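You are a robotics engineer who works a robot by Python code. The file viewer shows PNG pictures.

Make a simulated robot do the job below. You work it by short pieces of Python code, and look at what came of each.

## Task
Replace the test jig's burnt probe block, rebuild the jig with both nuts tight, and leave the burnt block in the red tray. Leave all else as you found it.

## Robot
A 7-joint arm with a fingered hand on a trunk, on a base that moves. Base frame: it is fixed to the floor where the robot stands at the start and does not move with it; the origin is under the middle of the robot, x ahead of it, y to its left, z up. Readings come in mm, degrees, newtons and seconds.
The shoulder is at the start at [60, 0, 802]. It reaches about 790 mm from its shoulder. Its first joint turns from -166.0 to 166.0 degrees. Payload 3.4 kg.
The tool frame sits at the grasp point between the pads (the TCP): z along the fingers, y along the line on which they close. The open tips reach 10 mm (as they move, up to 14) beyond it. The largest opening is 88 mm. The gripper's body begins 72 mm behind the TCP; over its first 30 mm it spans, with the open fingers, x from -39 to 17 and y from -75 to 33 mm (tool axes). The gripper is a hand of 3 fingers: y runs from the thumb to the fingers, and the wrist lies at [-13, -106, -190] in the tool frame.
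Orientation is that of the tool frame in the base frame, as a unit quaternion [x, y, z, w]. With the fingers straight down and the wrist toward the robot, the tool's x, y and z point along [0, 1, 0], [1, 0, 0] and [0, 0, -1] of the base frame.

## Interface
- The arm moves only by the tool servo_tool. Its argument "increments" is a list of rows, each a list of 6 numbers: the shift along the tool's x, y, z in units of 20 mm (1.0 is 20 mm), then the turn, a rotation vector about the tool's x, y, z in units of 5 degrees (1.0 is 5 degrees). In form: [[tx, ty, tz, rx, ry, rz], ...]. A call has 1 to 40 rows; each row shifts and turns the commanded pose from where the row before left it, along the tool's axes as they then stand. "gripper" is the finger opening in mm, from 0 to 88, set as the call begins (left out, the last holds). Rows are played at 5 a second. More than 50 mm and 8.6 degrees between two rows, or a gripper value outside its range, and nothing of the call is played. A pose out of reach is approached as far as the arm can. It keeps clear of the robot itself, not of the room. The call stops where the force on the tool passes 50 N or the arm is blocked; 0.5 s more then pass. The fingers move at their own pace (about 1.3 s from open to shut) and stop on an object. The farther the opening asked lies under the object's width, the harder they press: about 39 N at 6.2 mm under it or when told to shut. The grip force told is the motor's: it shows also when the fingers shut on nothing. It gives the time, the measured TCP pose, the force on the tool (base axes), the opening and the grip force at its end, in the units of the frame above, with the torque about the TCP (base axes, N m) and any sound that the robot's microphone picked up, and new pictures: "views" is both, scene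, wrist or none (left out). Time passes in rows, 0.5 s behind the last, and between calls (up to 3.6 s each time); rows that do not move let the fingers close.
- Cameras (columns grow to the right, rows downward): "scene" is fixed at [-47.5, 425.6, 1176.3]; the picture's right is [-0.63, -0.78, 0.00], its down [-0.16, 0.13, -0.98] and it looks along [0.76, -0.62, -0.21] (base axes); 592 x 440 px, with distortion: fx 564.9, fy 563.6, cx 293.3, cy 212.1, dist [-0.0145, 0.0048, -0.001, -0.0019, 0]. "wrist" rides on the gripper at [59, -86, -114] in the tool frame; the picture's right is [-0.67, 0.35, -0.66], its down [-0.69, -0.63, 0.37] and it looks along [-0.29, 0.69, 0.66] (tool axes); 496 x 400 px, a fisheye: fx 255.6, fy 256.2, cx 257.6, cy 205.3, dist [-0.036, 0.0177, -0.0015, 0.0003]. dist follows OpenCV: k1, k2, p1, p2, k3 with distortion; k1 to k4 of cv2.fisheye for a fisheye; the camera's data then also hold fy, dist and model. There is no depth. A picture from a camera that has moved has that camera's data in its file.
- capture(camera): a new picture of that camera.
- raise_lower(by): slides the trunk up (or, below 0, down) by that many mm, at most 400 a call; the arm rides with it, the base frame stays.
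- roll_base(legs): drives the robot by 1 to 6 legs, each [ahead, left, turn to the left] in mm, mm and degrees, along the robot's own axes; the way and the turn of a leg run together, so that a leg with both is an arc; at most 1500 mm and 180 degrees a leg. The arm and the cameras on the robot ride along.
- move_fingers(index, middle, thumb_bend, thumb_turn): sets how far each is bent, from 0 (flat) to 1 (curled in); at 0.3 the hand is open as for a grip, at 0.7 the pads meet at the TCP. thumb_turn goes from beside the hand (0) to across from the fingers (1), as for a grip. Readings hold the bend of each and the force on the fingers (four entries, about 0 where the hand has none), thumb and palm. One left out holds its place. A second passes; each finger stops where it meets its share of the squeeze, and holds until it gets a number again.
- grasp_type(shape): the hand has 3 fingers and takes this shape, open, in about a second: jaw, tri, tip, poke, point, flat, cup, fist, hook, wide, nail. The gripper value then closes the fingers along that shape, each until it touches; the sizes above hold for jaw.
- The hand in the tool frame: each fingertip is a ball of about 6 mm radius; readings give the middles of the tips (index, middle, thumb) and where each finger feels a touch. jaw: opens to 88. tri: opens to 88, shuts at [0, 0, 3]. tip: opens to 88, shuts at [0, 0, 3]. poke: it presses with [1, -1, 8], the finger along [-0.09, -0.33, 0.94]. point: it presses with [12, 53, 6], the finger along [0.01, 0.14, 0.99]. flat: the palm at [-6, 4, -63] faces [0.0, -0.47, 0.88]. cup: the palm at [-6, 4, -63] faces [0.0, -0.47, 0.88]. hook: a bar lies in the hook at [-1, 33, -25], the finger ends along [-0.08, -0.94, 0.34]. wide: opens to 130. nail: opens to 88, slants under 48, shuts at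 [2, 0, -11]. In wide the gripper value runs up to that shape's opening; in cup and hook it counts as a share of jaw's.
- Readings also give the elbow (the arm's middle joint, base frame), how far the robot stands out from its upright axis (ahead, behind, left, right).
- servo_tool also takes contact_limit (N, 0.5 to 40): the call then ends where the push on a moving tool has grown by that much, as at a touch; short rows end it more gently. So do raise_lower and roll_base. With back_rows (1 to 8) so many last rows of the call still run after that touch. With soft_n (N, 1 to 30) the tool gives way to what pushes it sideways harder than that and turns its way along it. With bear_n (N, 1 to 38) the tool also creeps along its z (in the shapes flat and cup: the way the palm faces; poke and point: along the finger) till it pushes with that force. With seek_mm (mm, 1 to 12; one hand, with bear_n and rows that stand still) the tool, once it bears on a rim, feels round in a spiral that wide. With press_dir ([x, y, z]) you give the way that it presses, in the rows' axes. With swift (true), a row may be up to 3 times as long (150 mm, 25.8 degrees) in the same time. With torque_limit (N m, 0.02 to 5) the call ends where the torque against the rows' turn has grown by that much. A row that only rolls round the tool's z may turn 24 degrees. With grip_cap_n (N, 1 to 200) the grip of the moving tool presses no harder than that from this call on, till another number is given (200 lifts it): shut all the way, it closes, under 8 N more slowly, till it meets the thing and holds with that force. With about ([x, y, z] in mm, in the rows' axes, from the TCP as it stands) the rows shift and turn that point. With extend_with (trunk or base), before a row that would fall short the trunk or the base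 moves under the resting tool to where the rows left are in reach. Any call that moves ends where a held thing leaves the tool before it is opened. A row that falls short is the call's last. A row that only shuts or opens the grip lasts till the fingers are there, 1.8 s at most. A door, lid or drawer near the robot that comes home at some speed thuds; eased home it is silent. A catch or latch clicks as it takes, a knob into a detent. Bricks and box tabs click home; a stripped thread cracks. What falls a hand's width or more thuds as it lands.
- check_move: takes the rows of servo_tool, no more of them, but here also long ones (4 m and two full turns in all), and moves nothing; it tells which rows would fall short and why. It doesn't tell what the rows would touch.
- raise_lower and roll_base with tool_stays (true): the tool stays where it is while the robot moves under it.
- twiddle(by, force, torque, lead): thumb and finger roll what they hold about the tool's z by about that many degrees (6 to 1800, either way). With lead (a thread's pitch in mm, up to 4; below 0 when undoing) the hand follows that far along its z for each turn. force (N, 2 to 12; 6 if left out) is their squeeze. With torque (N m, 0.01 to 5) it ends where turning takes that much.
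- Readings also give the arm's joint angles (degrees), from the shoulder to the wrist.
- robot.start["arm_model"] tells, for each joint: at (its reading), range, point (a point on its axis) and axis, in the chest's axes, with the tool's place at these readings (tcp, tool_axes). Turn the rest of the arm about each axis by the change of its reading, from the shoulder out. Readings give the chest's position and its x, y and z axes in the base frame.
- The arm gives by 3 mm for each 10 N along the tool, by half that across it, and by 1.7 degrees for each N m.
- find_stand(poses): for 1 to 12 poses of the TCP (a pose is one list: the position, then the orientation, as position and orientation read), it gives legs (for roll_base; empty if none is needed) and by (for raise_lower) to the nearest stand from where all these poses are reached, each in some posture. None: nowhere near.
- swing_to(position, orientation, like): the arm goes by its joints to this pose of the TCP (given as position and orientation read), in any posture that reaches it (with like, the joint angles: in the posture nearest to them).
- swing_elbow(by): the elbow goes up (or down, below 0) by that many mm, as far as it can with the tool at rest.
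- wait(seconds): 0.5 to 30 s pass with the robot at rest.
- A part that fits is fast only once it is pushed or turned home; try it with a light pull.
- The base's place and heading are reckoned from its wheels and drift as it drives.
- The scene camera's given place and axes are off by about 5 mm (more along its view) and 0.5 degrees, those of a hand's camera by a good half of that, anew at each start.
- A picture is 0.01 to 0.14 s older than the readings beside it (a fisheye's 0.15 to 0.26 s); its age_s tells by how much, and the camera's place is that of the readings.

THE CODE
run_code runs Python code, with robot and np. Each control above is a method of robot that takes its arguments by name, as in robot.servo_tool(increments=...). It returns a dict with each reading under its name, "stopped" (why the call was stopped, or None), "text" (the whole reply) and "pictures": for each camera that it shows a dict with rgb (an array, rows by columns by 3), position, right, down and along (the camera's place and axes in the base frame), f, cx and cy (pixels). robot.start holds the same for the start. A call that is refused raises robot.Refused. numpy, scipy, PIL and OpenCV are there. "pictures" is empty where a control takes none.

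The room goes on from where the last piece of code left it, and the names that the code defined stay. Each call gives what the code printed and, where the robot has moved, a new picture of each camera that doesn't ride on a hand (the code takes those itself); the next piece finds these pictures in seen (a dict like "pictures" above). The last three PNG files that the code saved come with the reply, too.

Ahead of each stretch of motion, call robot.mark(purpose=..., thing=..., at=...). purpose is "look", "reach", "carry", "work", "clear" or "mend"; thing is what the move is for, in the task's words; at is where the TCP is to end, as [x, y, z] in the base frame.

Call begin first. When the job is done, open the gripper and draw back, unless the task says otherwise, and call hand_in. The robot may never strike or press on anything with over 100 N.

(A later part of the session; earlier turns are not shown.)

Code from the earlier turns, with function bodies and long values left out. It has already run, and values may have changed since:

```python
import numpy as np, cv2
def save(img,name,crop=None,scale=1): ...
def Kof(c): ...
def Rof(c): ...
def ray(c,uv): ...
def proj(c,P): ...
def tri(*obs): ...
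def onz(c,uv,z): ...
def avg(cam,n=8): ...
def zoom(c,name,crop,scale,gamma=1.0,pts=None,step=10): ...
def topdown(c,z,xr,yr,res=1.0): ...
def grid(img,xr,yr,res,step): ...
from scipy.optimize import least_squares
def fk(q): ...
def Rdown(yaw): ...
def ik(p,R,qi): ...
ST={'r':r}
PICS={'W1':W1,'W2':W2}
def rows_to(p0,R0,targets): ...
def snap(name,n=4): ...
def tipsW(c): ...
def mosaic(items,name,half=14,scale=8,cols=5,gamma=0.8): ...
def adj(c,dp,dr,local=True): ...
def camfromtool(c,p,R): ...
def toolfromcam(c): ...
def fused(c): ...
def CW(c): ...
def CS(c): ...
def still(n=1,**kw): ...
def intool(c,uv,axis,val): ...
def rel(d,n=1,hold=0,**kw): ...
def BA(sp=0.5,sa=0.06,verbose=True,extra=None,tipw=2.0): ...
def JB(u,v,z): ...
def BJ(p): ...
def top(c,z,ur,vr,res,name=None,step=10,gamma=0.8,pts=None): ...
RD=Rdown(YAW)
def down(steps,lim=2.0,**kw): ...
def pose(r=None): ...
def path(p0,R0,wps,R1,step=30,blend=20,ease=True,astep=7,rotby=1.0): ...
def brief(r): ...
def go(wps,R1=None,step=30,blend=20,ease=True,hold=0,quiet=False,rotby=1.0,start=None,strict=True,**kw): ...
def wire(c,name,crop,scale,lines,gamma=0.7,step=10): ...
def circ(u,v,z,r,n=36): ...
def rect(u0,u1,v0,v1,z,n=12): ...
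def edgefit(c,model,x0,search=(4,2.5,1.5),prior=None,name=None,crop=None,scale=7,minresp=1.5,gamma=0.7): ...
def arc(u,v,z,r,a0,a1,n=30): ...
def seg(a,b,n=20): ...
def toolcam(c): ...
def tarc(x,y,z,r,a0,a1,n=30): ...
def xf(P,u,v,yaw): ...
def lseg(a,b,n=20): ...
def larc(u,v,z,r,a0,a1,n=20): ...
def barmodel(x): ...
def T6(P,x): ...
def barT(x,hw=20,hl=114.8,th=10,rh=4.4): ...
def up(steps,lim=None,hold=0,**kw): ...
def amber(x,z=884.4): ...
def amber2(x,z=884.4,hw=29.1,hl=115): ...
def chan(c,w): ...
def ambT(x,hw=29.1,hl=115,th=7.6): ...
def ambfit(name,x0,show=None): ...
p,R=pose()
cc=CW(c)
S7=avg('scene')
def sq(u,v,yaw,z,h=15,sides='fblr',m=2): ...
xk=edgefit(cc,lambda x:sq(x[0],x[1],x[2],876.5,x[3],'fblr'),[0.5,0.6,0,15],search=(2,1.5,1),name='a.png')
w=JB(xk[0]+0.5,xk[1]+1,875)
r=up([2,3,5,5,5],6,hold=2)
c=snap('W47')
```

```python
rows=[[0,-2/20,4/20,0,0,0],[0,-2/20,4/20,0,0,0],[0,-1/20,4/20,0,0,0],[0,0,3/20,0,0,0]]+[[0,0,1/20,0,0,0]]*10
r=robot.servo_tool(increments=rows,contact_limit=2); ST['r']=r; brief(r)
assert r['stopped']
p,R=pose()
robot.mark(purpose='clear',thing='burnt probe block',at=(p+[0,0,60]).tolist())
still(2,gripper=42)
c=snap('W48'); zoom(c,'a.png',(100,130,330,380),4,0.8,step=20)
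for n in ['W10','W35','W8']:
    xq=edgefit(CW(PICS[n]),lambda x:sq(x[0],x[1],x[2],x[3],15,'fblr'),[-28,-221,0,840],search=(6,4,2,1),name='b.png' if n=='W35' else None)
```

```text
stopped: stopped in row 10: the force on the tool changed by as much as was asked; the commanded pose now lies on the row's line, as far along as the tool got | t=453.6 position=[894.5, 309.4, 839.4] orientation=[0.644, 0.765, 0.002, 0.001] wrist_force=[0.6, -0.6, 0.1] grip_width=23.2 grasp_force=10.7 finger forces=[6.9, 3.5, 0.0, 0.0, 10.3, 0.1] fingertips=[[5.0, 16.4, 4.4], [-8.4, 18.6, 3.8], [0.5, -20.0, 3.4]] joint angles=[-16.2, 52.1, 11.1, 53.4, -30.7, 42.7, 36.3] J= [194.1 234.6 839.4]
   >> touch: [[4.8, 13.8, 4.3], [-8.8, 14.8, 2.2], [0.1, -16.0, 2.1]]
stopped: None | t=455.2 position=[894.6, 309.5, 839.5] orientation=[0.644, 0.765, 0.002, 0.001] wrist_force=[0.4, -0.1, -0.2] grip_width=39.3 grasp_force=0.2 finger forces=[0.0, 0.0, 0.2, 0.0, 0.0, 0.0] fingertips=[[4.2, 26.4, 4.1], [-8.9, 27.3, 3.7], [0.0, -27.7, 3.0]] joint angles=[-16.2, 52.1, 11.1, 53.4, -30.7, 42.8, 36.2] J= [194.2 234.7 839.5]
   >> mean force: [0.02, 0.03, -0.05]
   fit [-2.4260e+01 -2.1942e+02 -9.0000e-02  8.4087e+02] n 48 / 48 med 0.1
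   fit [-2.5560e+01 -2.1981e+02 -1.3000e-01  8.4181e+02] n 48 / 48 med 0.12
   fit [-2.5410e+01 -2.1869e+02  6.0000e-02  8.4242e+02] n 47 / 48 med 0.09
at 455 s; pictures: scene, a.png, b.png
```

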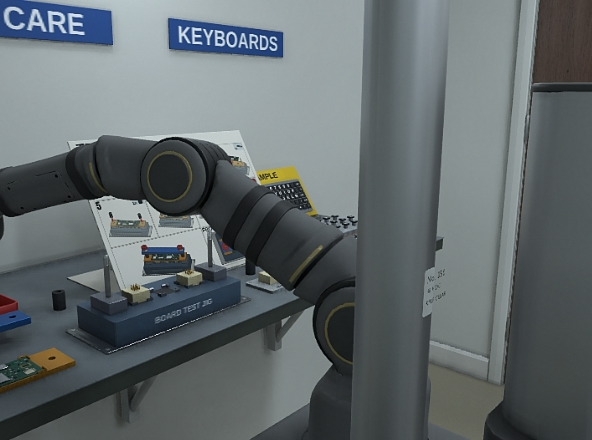

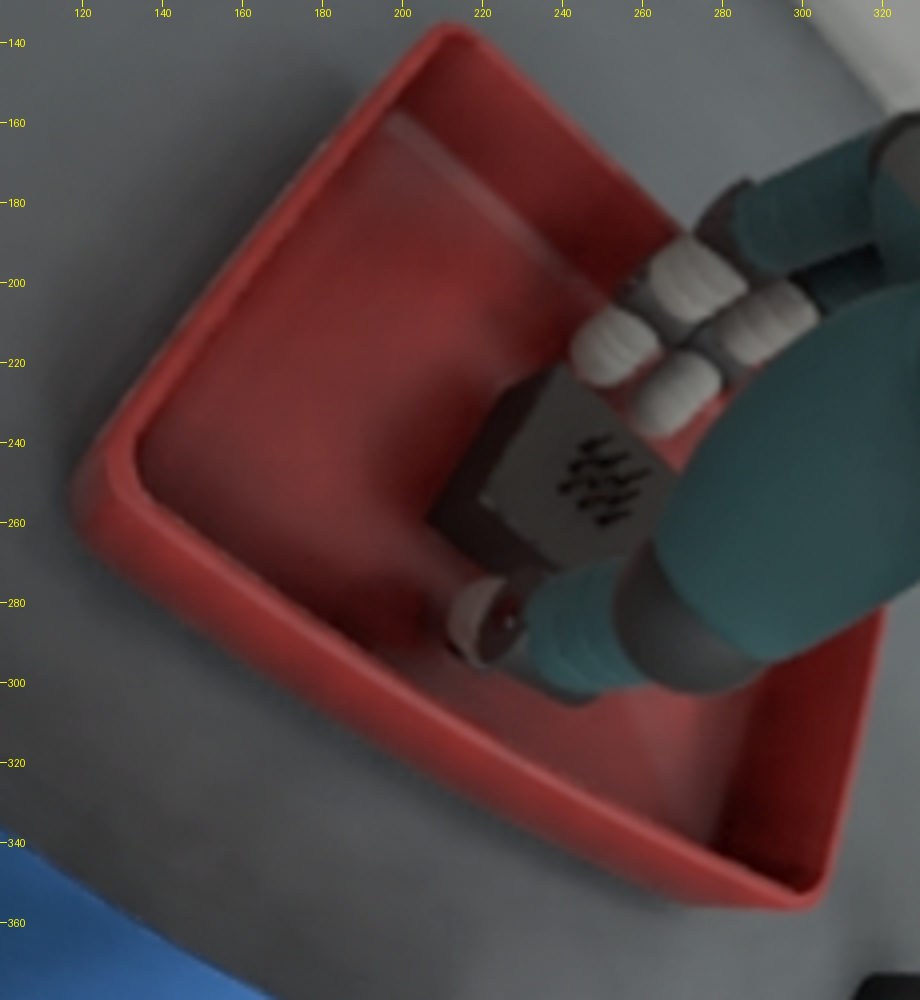

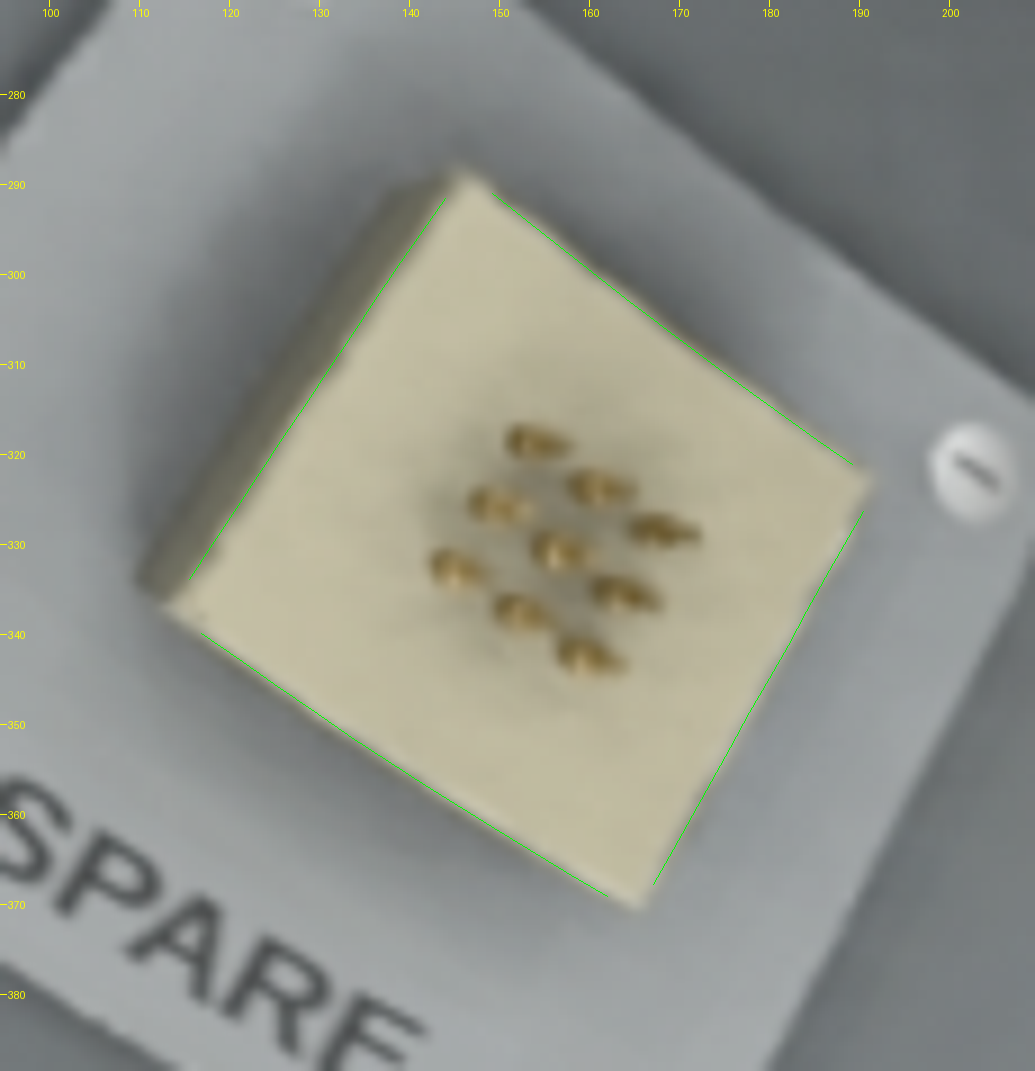

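```python
p,R=pose()
robot.mark(purpose='reach',thing='spare probe block',at=JB(-25,-219,840).tolist())
go([p+[0,0,125],JB(50,60,985),JB(-25,-218.5,975),JB(-25,-218.5,866)],RD,step=34,blend=50,hold=3,gripper=46)
c=snap('W49'); cc=CW(c)
xq=edgefit(cc,lambda x:sq(x[0],x[1],x[2],841.5,15,'fblr'),[-25,-219.3,0],search=(4,2,1),name='b.png')
```

```text
stopped: None | t=461.3 position=[759.4, -177.6, 865.8] orientation=[0.644, 0.765, 0.002, 0.001] wrist_force=[0.2, 0.5, -1.4] grip_width=45.3 grasp_force=0.0 finger forces=[0.1, 0.0, 0.0, 0.0, 0.0, 0.0] fingertips=[[4.8, 29.2, 3.3], [-9.1, 27.5, 3.9], [0.7, -30.0, 2.9]] joint angles=[37.8, 15.9, -5.2, 104.4, 43.5, 39.3, -72.7] J= [ -23.7 -221.4  865.8]
   >> mean force: [-0.01, 0.08, -0.06]
   err [ 2.3 -3.   0.9] ang [ 0.1  -0.2  -0.22] J [ -23.2 -221.9  866.9]
   fit [ -25.69 -219.75   -0.4 ] n 40 / 48 med 0.23
at 461 s; pictures: scene, b.png
```

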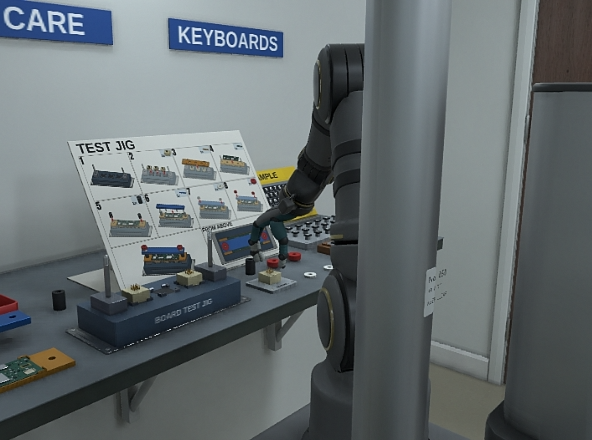

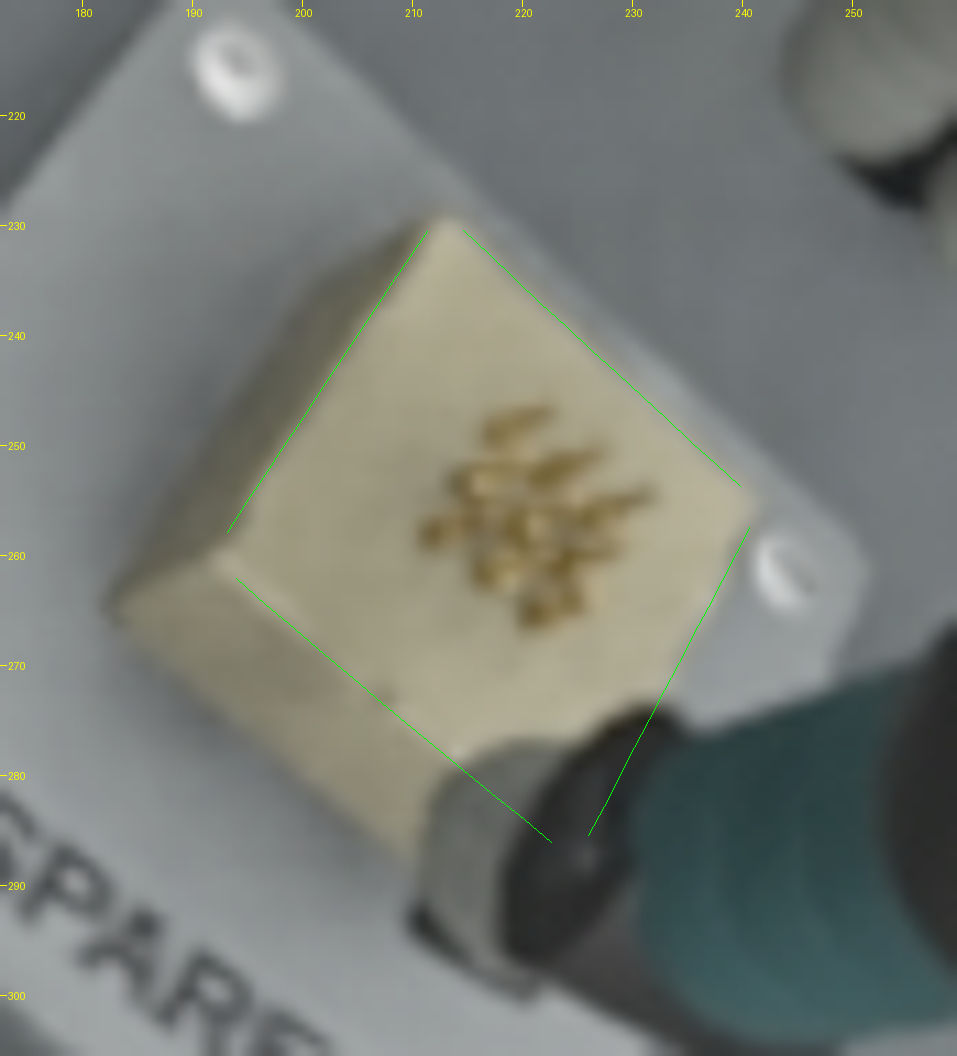

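```python
w=JB(xq[0]+0.7,xq[1]+1,840)
go([[w[0],w[1],853],w],RD,step=10,hold=0)
r=still(3,gripper=0,grip_cap_n=10)
assert 20<r['grip_width']<29
def blkT(x,h=15):
    return [T6(P,x) for P in [lseg((h,-13,0),(h,13,0),14),lseg((13,h,0),(-8,h,0),14),lseg((13,-h,0),(8,-h,0),5),lseg((h,-13,16.5),(h,13,16.5),14),lseg((h,-h,2),(h,-h,15),8),lseg((h,h,2),(h,h,15),8),lseg((13,-h,16.5),(4,-h,16.5),6)]]
c=snap('W50'); x50=edgefit(toolcam(c),blkT,[-1,-0.7,-1.5,0,0,0],prior=[3,1,1,1,1,3],search=(3,2,1))
robot.mark(purpose='carry',thing='spare probe block',at=JB(0,1,875).tolist())
p,R=pose()
go([p+[0,0,140],JB(0.7,1,985),JB(0.7,1,890)],RD,step=28,blend=40,hold=3)
c=snap('W51'); cc=CW(c)
x51=edgefit(toolcam(c),blkT,x50,prior=[3,1,1,2,2,3],search=(3,2,1),name='a.png')
xg=edgefit(cc,lambda x:sq(x[0],x[1],x[2],x[3],15,'fblr'),[0.2,52.5,0,876.5],search=(3,2,1.5,1))
zoom(c,'b.png',(130,160,320,330),6,0.7)
```

```text
stopped: None | t=462.8 position=[756.9, -172.5, 839.6] orientation=[0.64, 0.768, -0.003, 0.0] wrist_force=[0.0, 0.4, 0.2] grip_width=45.3 grasp_force=0.1 finger forces=[0.0, 0.0, 0.1, 0.0, 0.0, 0.0] fingertips=[[4.8, 29.2, 3.3], [-9.1, 27.5, 3.9], [0.7, -30.0, 2.9]] joint angles=[38.6, 17.6, -3.7, 107.6, 46.9, 35.6, -77.8] J= [ -25.3 -216.   839.6]
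   err [-0.3  2.2 -0.6] ang [-0.28  0.21  0.32] J [ -24.9 -216.6  839.4]
stopped: None | t=464.6 position=[756.6, -172.4, 839.3] orientation=[0.641, 0.768, -0.003, 0.0] wrist_force=[0.0, 0.5, -0.6] grip_width=23.1 grasp_force=9.8 finger forces=[6.6, 3.3, 0.0, 0.0, 10.0, 0.0] fingertips=[[5.3, 17.0, 3.7], [-8.9, 17.3, 4.1], [0.4, -20.7, 2.3]] joint angles=[38.6, 17.6, -3.7, 107.7, 47.0, 35.5, -77.9] J= [ -25.6 -215.8  839.3]
   >> mean force: [-0.02, 0.0, 0.3]
   >> touch: [[4.2, 12.1, 3.9], [-8.6, 12.4, 3.8], [0.7, -17.2, 2.5]]
   fit [-1.08 -0.53 -2.07 -0.15  2.32 -2.82] n 49 / 69 med 0.21
stopped: None | t=469.1 position=[741.5, 49.3, 891.7] orientation=[0.641, 0.767, 0.0, -0.001] wrist_force=[-0.9, 0.4, -0.6] grip_width=23.0 grasp_force=10.2 finger forces=[6.7, 3.3, 0.0, 0.0, 9.8, 0.0] fingertips=[[5.6, 16.3, 3.9], [-8.9, 17.3, 4.1], [0.4, -20.7, 2.3]] joint angles=[17.5, -2.9, 10.2, 122.4, 13.9, 24.5, -19.1] J= [ -1.8   5.1 891.7]
   >> mean force: [0.36, 0.05, -0.36]
   >> touch: [[4.9, 13.2, 3.6], [-9.5, 12.5, 4.1], [-0.4, -17.4, 1.8]]
   err [-2.2  2.5  1.4] ang [0.13 0.06 0.19] J [ -1.    3.8 891.4]
   fit [-1.62 -0.65 -2.35  1.23  7.71 -7.29] n 40 / 69 med 0.19
   fit [-6.6000e-01  5.2210e+01  3.0000e-02  8.7701e+02] n 48 / 48 med 0.1
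at 469 s; pictures: scene, a.png, b.png
```

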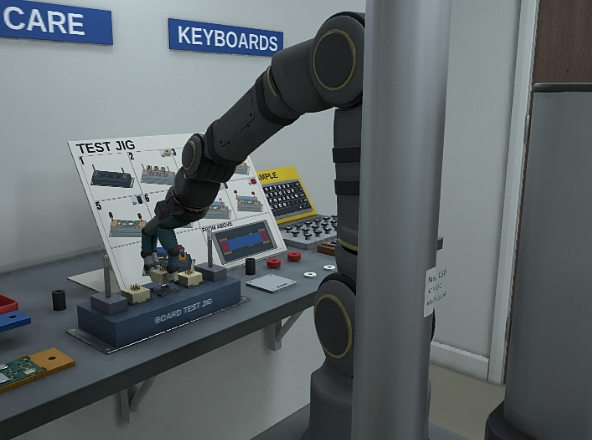

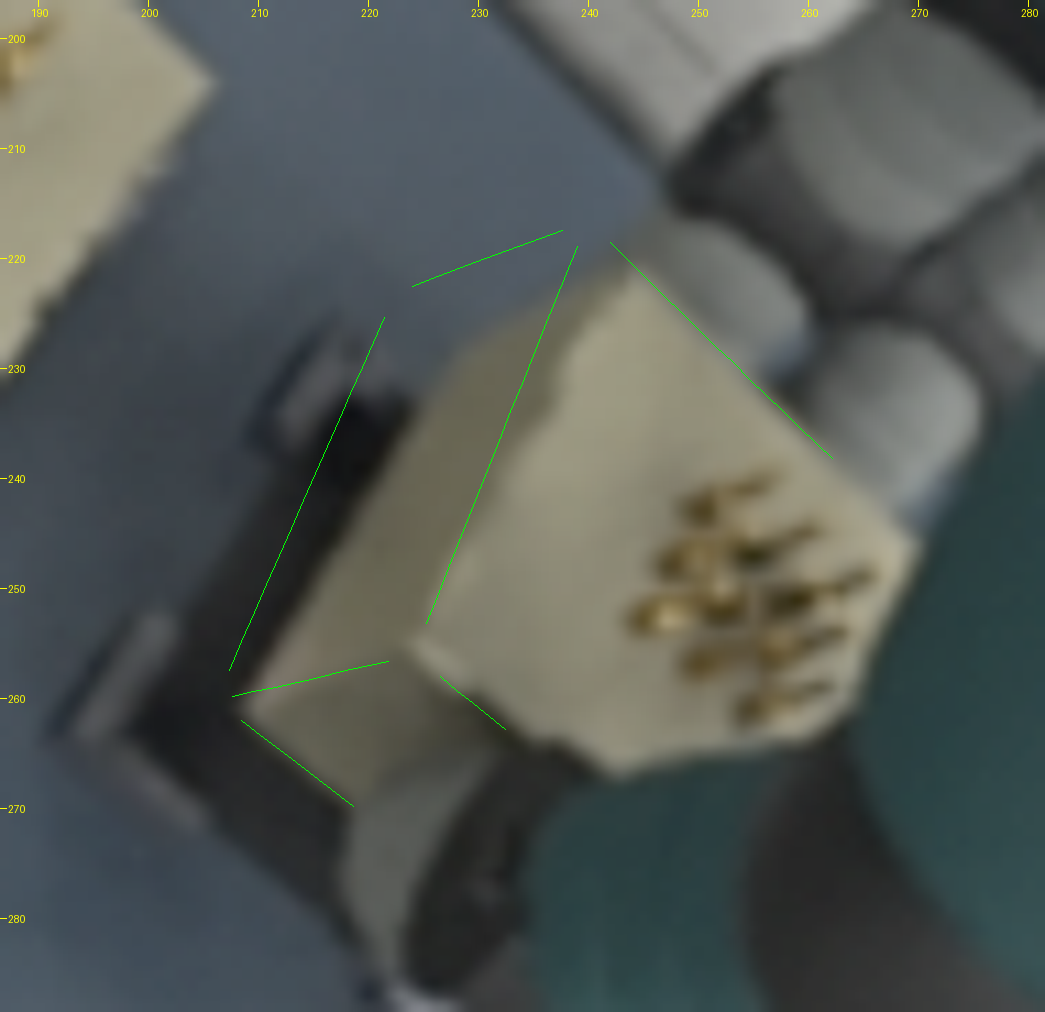

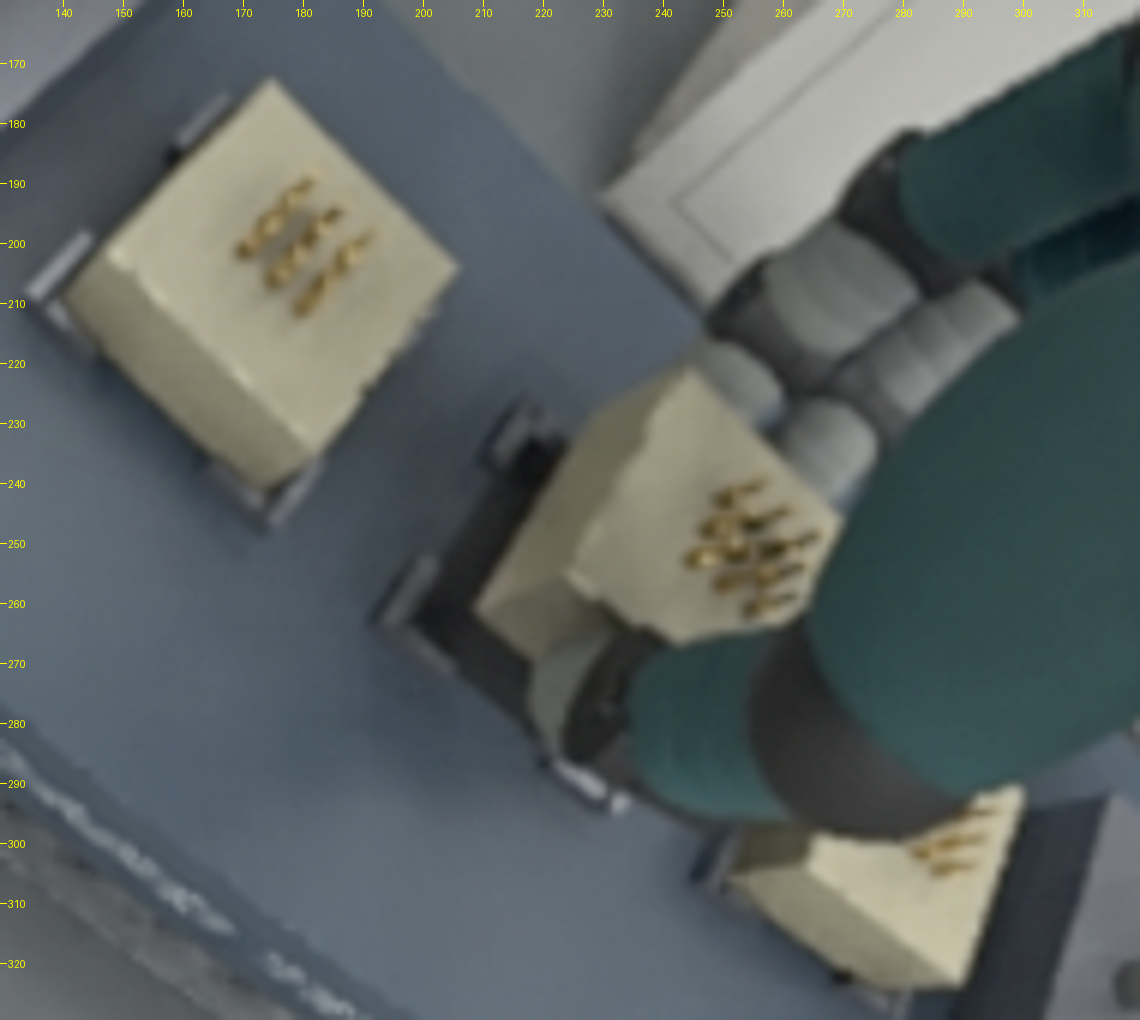

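```python
ct=toolcam(PICS['W51'])
def f(x):
    P=T6([[15,15,0],[15,-15,0],[-15,15,0],[15,-15,x[6]],[15,15,x[6]]],x)
    return np.r_[(proj(ct,P)-np.array([(244.5,221),(223.5,255),(270,246),(208.3,261),(229,228)])).ravel(),(x[1]+2.2)/.4,x[3]/3,x[4]/3]
s=least_squares(f,[-3,-2,-2,0,0,0,17]); print(s.x.round(2),s.fun.round(1))
def blkT(x,h=15,H=18):
    return [T6(P,x) for P in [lseg((h,-13,0),(h,13,0),14),lseg((13,h,0),(-13,h,0),14),lseg((14,-h,0),(9,-h,0),5),lseg((h,-13,H),(h,13,H),14),lseg((h,-h,2),(h,-h,H-2),8),lseg((h,h,4),(h,h,H-2),8),lseg((14,-h,H),(6,-h,H),6),lseg((-h,13,0),(-h,0,0),8)]]
x51=edgefit(ct,lambda x:blkT(x,H=x[6]),s.x,prior=[1,.3,1,2,2,3,2],search=(1.5,1,1),name='a.png')
x50=edgefit(toolcam(PICS['W50']),lambda x:blkT(x,H=x[6]),x51,prior=[1,.3,1,2,2,3,.2],search=(2,1.5,1,1))
x45=edgefit(toolcam(PICS['W45']),lambda x:blkT(x,H=x[6]),[-1.5,-1,-1.3,0,0,0,x51[6]],prior=[1,.3,1,.3,.3,3,.2],search=(2,1.5,1,1))
def lblkT(x): return [T6(P,x) for P in [lseg((15,-13,0),(15,13,0),14),lseg((-15,-13,0),(-15,13,0),14),lseg((13,15,0),(-13,15,0),14),lseg((13,-15,0),(-13,-15,0),14)]]
l45=edgefit(toolcam(PICS['W45']),lblkT,[50.5,-1,-1.3,0,0,0],prior=[3,3,3,.3,.3,3],search=(2,1.5,1,1))
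l51=edgefit(ct,lblkT,[48.5,0.3,14.4,0,0,0],prior=[3,3,3,.3,.3,3],search=(2,1.5,1,1))
top(CW(PICS['W51']),862,(-30,30),(-80,80),0.13,'b.png',10)
```

```text
[-3.03 -1.94 -3.39  1.46  2.3  -1.69 15.03] [-2.1 -1.5  0.1  0.8  2.4  3.   0.5 -0.  -1.2 -1.4  0.6  0.5  0.8]
   fit [-3.51 -2.02 -3.62  0.66  0.78 -0.04 16.45] n 67 / 77 med 0.1
   fit [-3.47 -1.84 -3.54  0.03  0.64  0.16 16.22] n 63 / 77 med 0.1
   fit [-3.73  2.5   3.82 -0.07  0.42 -0.51 16.68] n 65 / 77 med 0.2
   fit [49.95 -0.52 -0.4  -0.96 -0.06  0.22] n 56 / 56 med 0.1
   fit [ 4.831e+01  7.100e-01  1.478e+01 -3.900e-01  2.000e-02  4.000e-02] n 55 / 56 med 0.1
at 469 s; pictures: a.png, b.png
```

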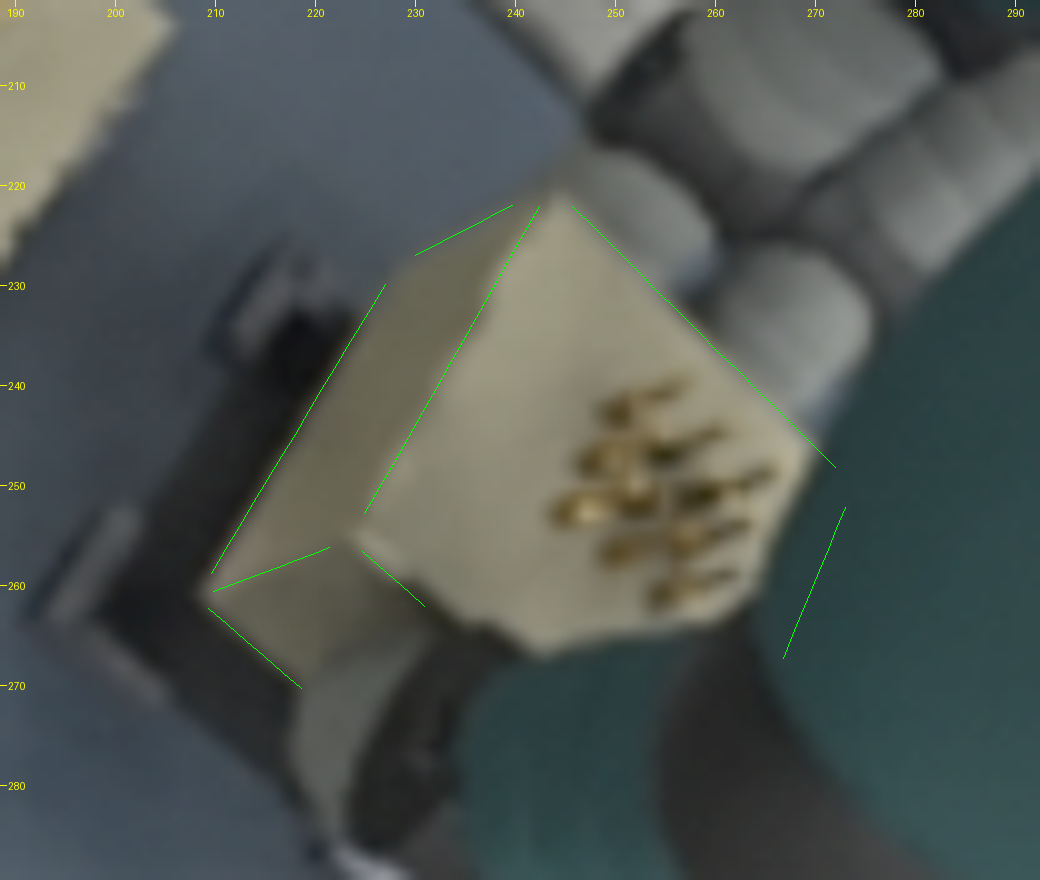

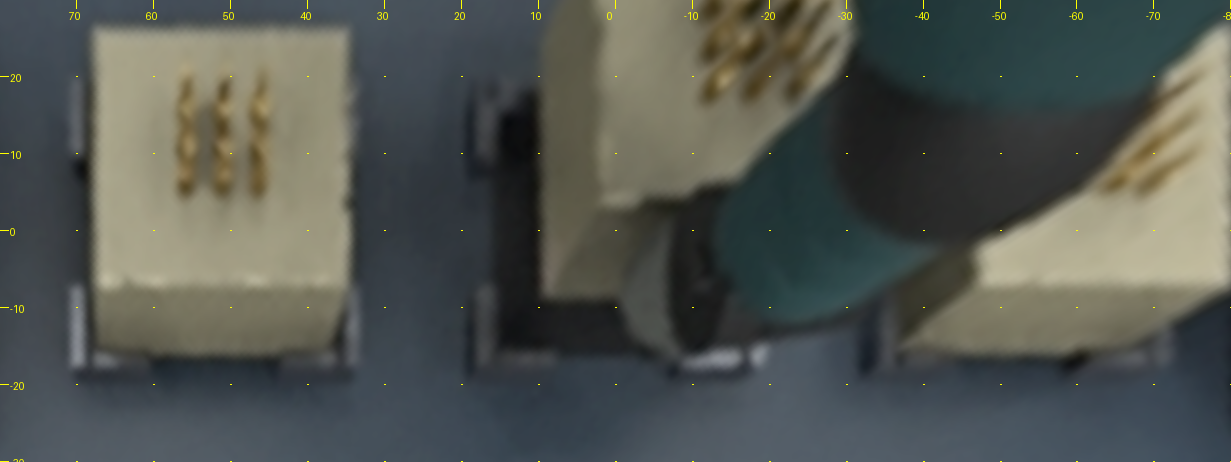

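```python
rows=[[-0.1/20,1.6/20,3/20,0,0,0],[0,1.2/20,4/20,0,0,0],[0,0,3/20,0,0,0],[0,0,2/20,0,0,0]]+[[0,0,1/20,0,0,0]]*10
r=robot.servo_tool(increments=rows,contact_limit=3); ST['r']=r; brief(r)
r=still(1)
c=snap('W52'); ct=toolcam(c)
x52=edgefit(ct,lambda x:blkT(x,H=x[6]),x51,prior=[1,.3,1,2,2,3,.2],search=(2,1.5,1,1))
l52=edgefit(ct,lblkT,[48.4,-2,-3.6,0,0,0],prior=[3,3,3,.3,.3,3],search=(3,2,1.5,1,1))
zoom(c,'b.png',(130,160,320,330),6,0.7)
S7=avg('scene'); zoom(S7,'c.png',(110,240,220,320),10,0.7)
```

```text
stopped: stopped in row 11: the force on the tool changed by as much as was asked; the commanded pose now lies on the row's line, as far along as the tool got | t=471.8 position=[746.3, 47.2, 874.6] orientation=[0.641, 0.767, 0.001, -0.001] wrist_force=[-0.6, 2.1, 1.9] grip_width=24.0 grasp_force=10.2 finger forces=[6.2, 3.4, 0.0, 0.0, 10.0, 0.1] fingertips=[[4.6, 16.5, 2.8], [-9.3, 15.3, 2.6], [1.5, -21.7, 2.2]] joint angles=[17.3, -0.4, 10.0, 123.0, 14.8, 21.4, -20.5] J= [  2.5   2.2 874.6]
   >> touch: [[4.6, 12.5, 4.0], [-9.2, 11.3, 2.7], [0.0, -17.8, 2.7]]
stopped: None | t=472.2 position=[745.9, 47.1, 875.0] orientation=[0.641, 0.767, 0.001, -0.001] wrist_force=[0.4, 1.5, 1.5] grip_width=22.9 grasp_force=9.8 finger forces=[6.6, 3.7, 0.0, 0.1, 9.8, 0.0] fingertips=[[4.8, 16.0, 3.8], [-9.3, 15.3, 2.6], [-0.5, -21.5, 3.5]] joint angles=[17.3, -0.5, 10.0, 123.1, 15.1, 21.4, -20.8] J= [  2.1   2.2 875. ]
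   >> mean force: [-1.1, 2.01, 1.16]
   >> touch: [[4.8, 13.1, 3.5], [-8.5, 12.0, 2.8], [0.5, -17.5, 2.9]]
   fit [-3.04 -2.05 -2.68 -1.76 -2.98  0.97 16.49] n 62 / 77 med 0.1
   fit [ 4.969e+01  1.210e+00 -1.250e+00 -8.000e-02 -1.000e-02 -4.000e-02] n 41 / 56 med 0.21
at 472 s; pictures: scene, b.png, c.png
```

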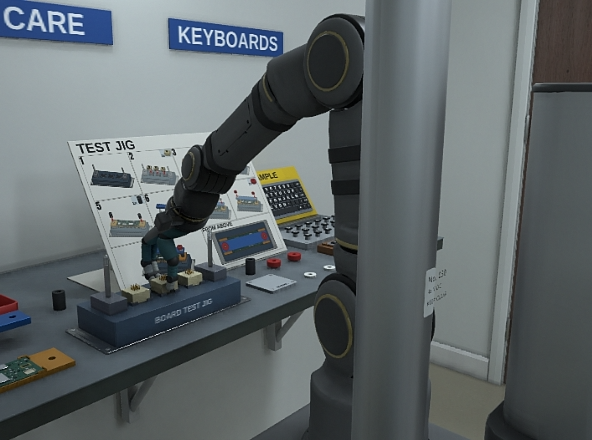

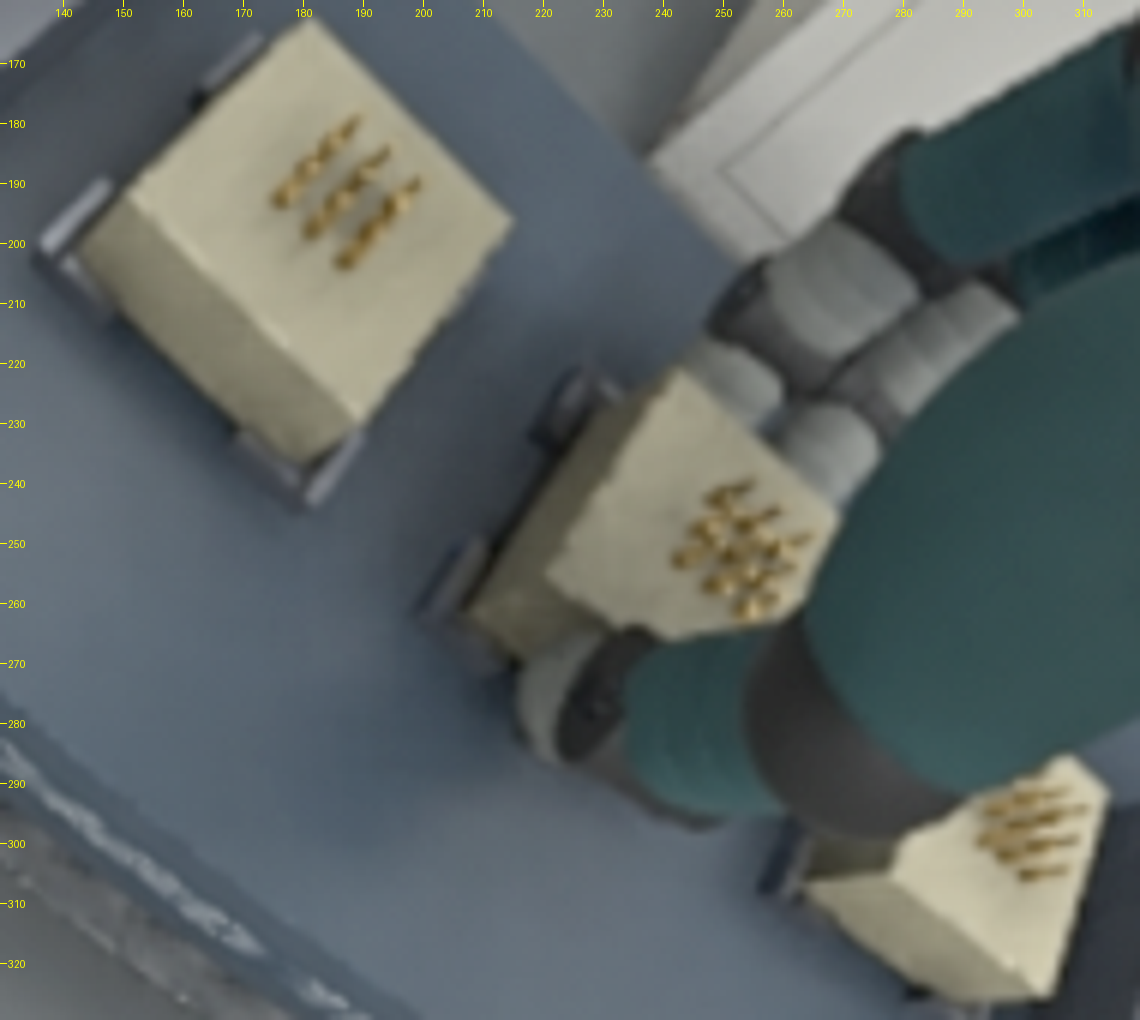

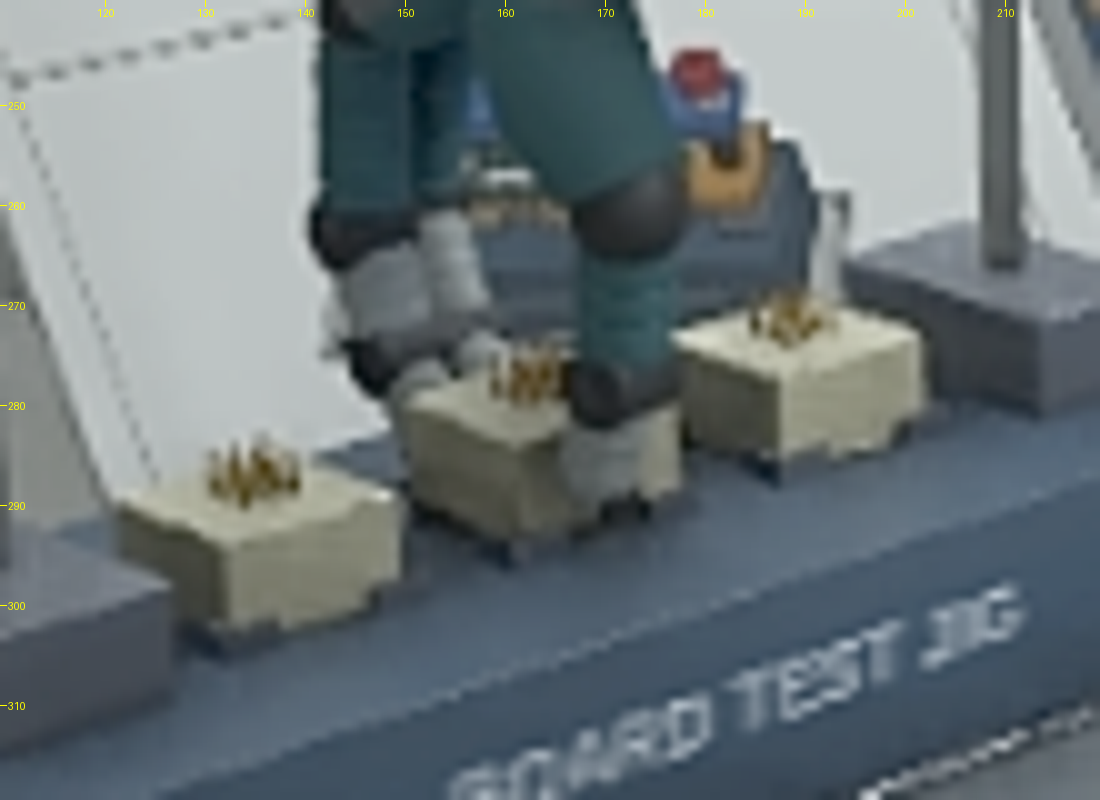

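```python
l52=edgefit(ct,lblkT,[50,-2,-1.3,0,0,0],prior=[3,3,3,.3,.3,3],search=(3,2,1.5,1,1),name='a.png')
print('seat',T6([[-52,0,0],[-52,0,16.4]],l52).round(1)); print('block top/bottom',T6([[0,0,0],[0,0,16.4]],x52).round(1))
print('bottom corners',T6([[15,15,16.4],[15,-15,16.4],[-15,15,16.4],[-15,-15,16.4]],x52).round(1))
wire(ct,'b.png',(190,205,290,300),10,blkT(x52,H=16.4))
```

```text
fit [49.7  -2.8  -1.4  -0.52  0.06 -0.08] n 56 / 56 med 0.1
seat [[-2.3 -2.7 -1.3]
 [-2.3 -2.6 15.1]]
block top/bottom [[-3.  -2.  -2.7]
 [-3.9 -1.5 13.7]]
bottom corners [[ 10.8  13.7  14. ]
 [ 11.3 -16.3  14.9]
 [-19.1  13.2  12.4]
 [-18.6 -16.8  13.4]]
at 472 s; pictures: a.png, b.png
```

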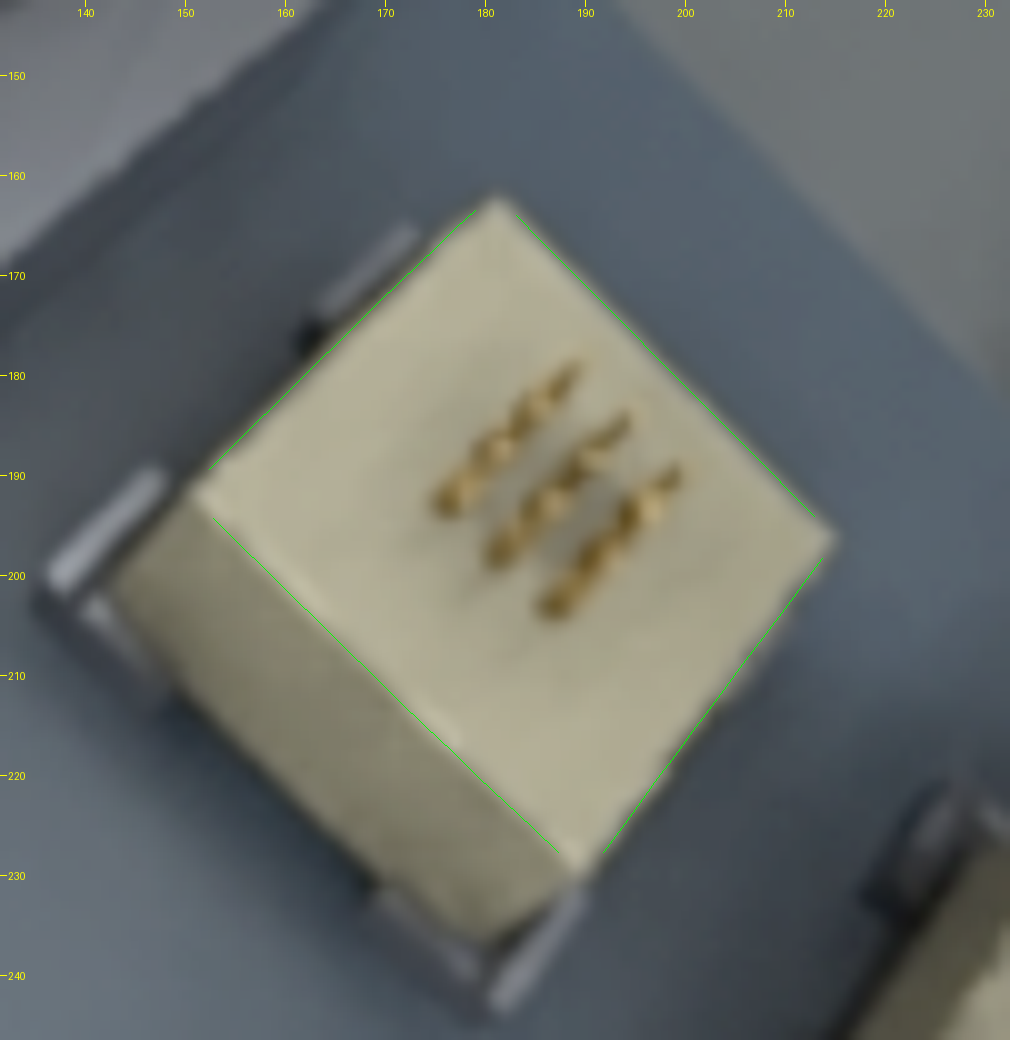

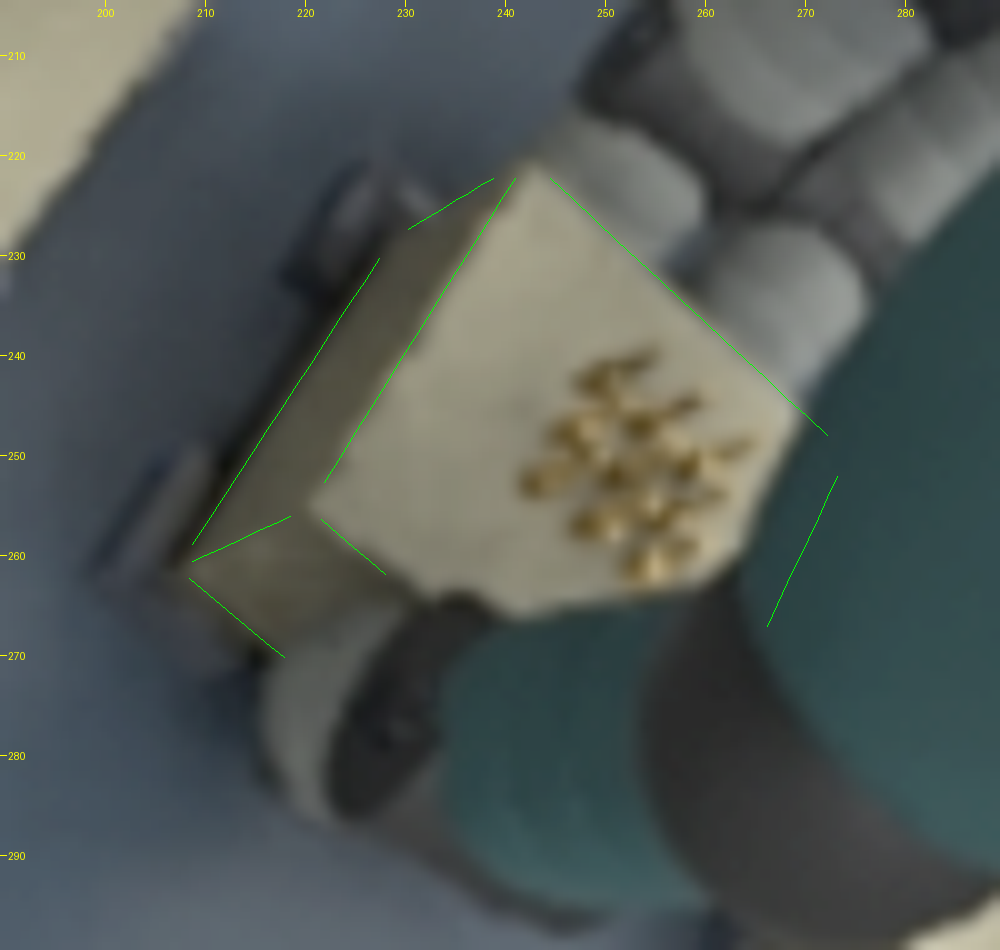

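```python
r=rel([1.8,-0.9,-0.4],n=2)
r=down([0.7]*7,3)
r=still(1)
c=snap('W53'); ct=toolcam(c)
x53=edgefit(ct,lambda x:blkT(x,H=x[6]),x51,prior=[1,.3,1,2,2,3,.2],search=(2,1.5,1,1))
l53=edgefit(ct,lblkT,[48.2,-2,-3.6,0,0,0],prior=[3,3,3,.3,.3,3],search=(3,2,1.5,1,1))
zoom(c,'b.png',(130,160,320,330),6,0.7)
S7=avg('scene'); zoom(S7,'c.png',(110,240,220,320),10,0.7)
```

```text
stopped: None | t=473.0 position=[744.2, 49.3, 875.1] orientation=[0.641, 0.767, 0.0, -0.001] wrist_force=[0.3, 0.3, -0.2] grip_width=22.7 grasp_force=10.2 finger forces=[6.4, 3.6, 0.1, 0.1, 9.8, 0.1] fingertips=[[4.8, 16.0, 3.8], [-10.1, 15.5, 3.5], [0.1, -20.0, 2.5]] joint angles=[17.2, -0.7, 10.2, 123.3, 14.4, 21.4, -19.9] J= [8.000e-01 4.600e+00 8.751e+02]
   >> touch: [[5.2, 12.6, 4.2], [-9.6, 13.5, 3.1], [-0.3, -16.9, 3.4]]
stopped: stopped in row 5: the force on the tool changed by as much as was asked; the commanded pose now lies on the row's line, as far along as the tool got | t=474.6 position=[746.3, 51.1, 874.2] orientation=[0.641, 0.767, 0.001, -0.001] wrist_force=[-0.8, 0.8, 0.7] grip_width=22.6 grasp_force=10.1 finger forces=[6.6, 5.3, 0.0, 0.0, 10.5, 0.0] fingertips=[[4.9, 15.1, 3.1], [-8.9, 15.9, 3.1], [-0.9, -21.7, 3.5]] joint angles=[17.2, -0.4, 10.1, 123.2, 14.5, 21.2, -20.0] J= [  3.2   6.  874.2]
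   >> touch: [[5.2, 11.3, 3.1], [-10.0, 13.6, 3.3], [-1.5, -17.9, 2.5]]
stopped: None | t=474.8 position=[746.3, 51.1, 874.2] orientation=[0.641, 0.767, 0.001, -0.001] wrist_force=[-0.2, 0.6, 1.2] grip_width=22.6 grasp_force=9.9 finger forces=[6.7, 5.1, 0.1, 0.1, 10.4, 0.0] fingertips=[[4.9, 15.1, 3.1], [-8.9, 15.9, 3.1], [-0.9, -21.7, 3.5]] joint angles=[17.2, -0.4, 10.1, 123.2, 14.5, 21.2, -20.0] J= [  3.2   6.  874.2]
   >> mean force: [-0.7, 0.53, 1.12]
   >> touch: [[5.5, 11.6, 3.0], [-9.7, 12.7, 4.6], [-1.0, -18.2, 2.2]]
   fit [-4.   -2.21 -2.95  0.16 -0.79 -0.4  16.56] n 66 / 77 med 0.18
   fit [48.35 -2.78 -2.1  -0.56  0.2  -0.38] n 56 / 56 med 0.1
at 475 s; pictures: scene, b.png, c.png
```

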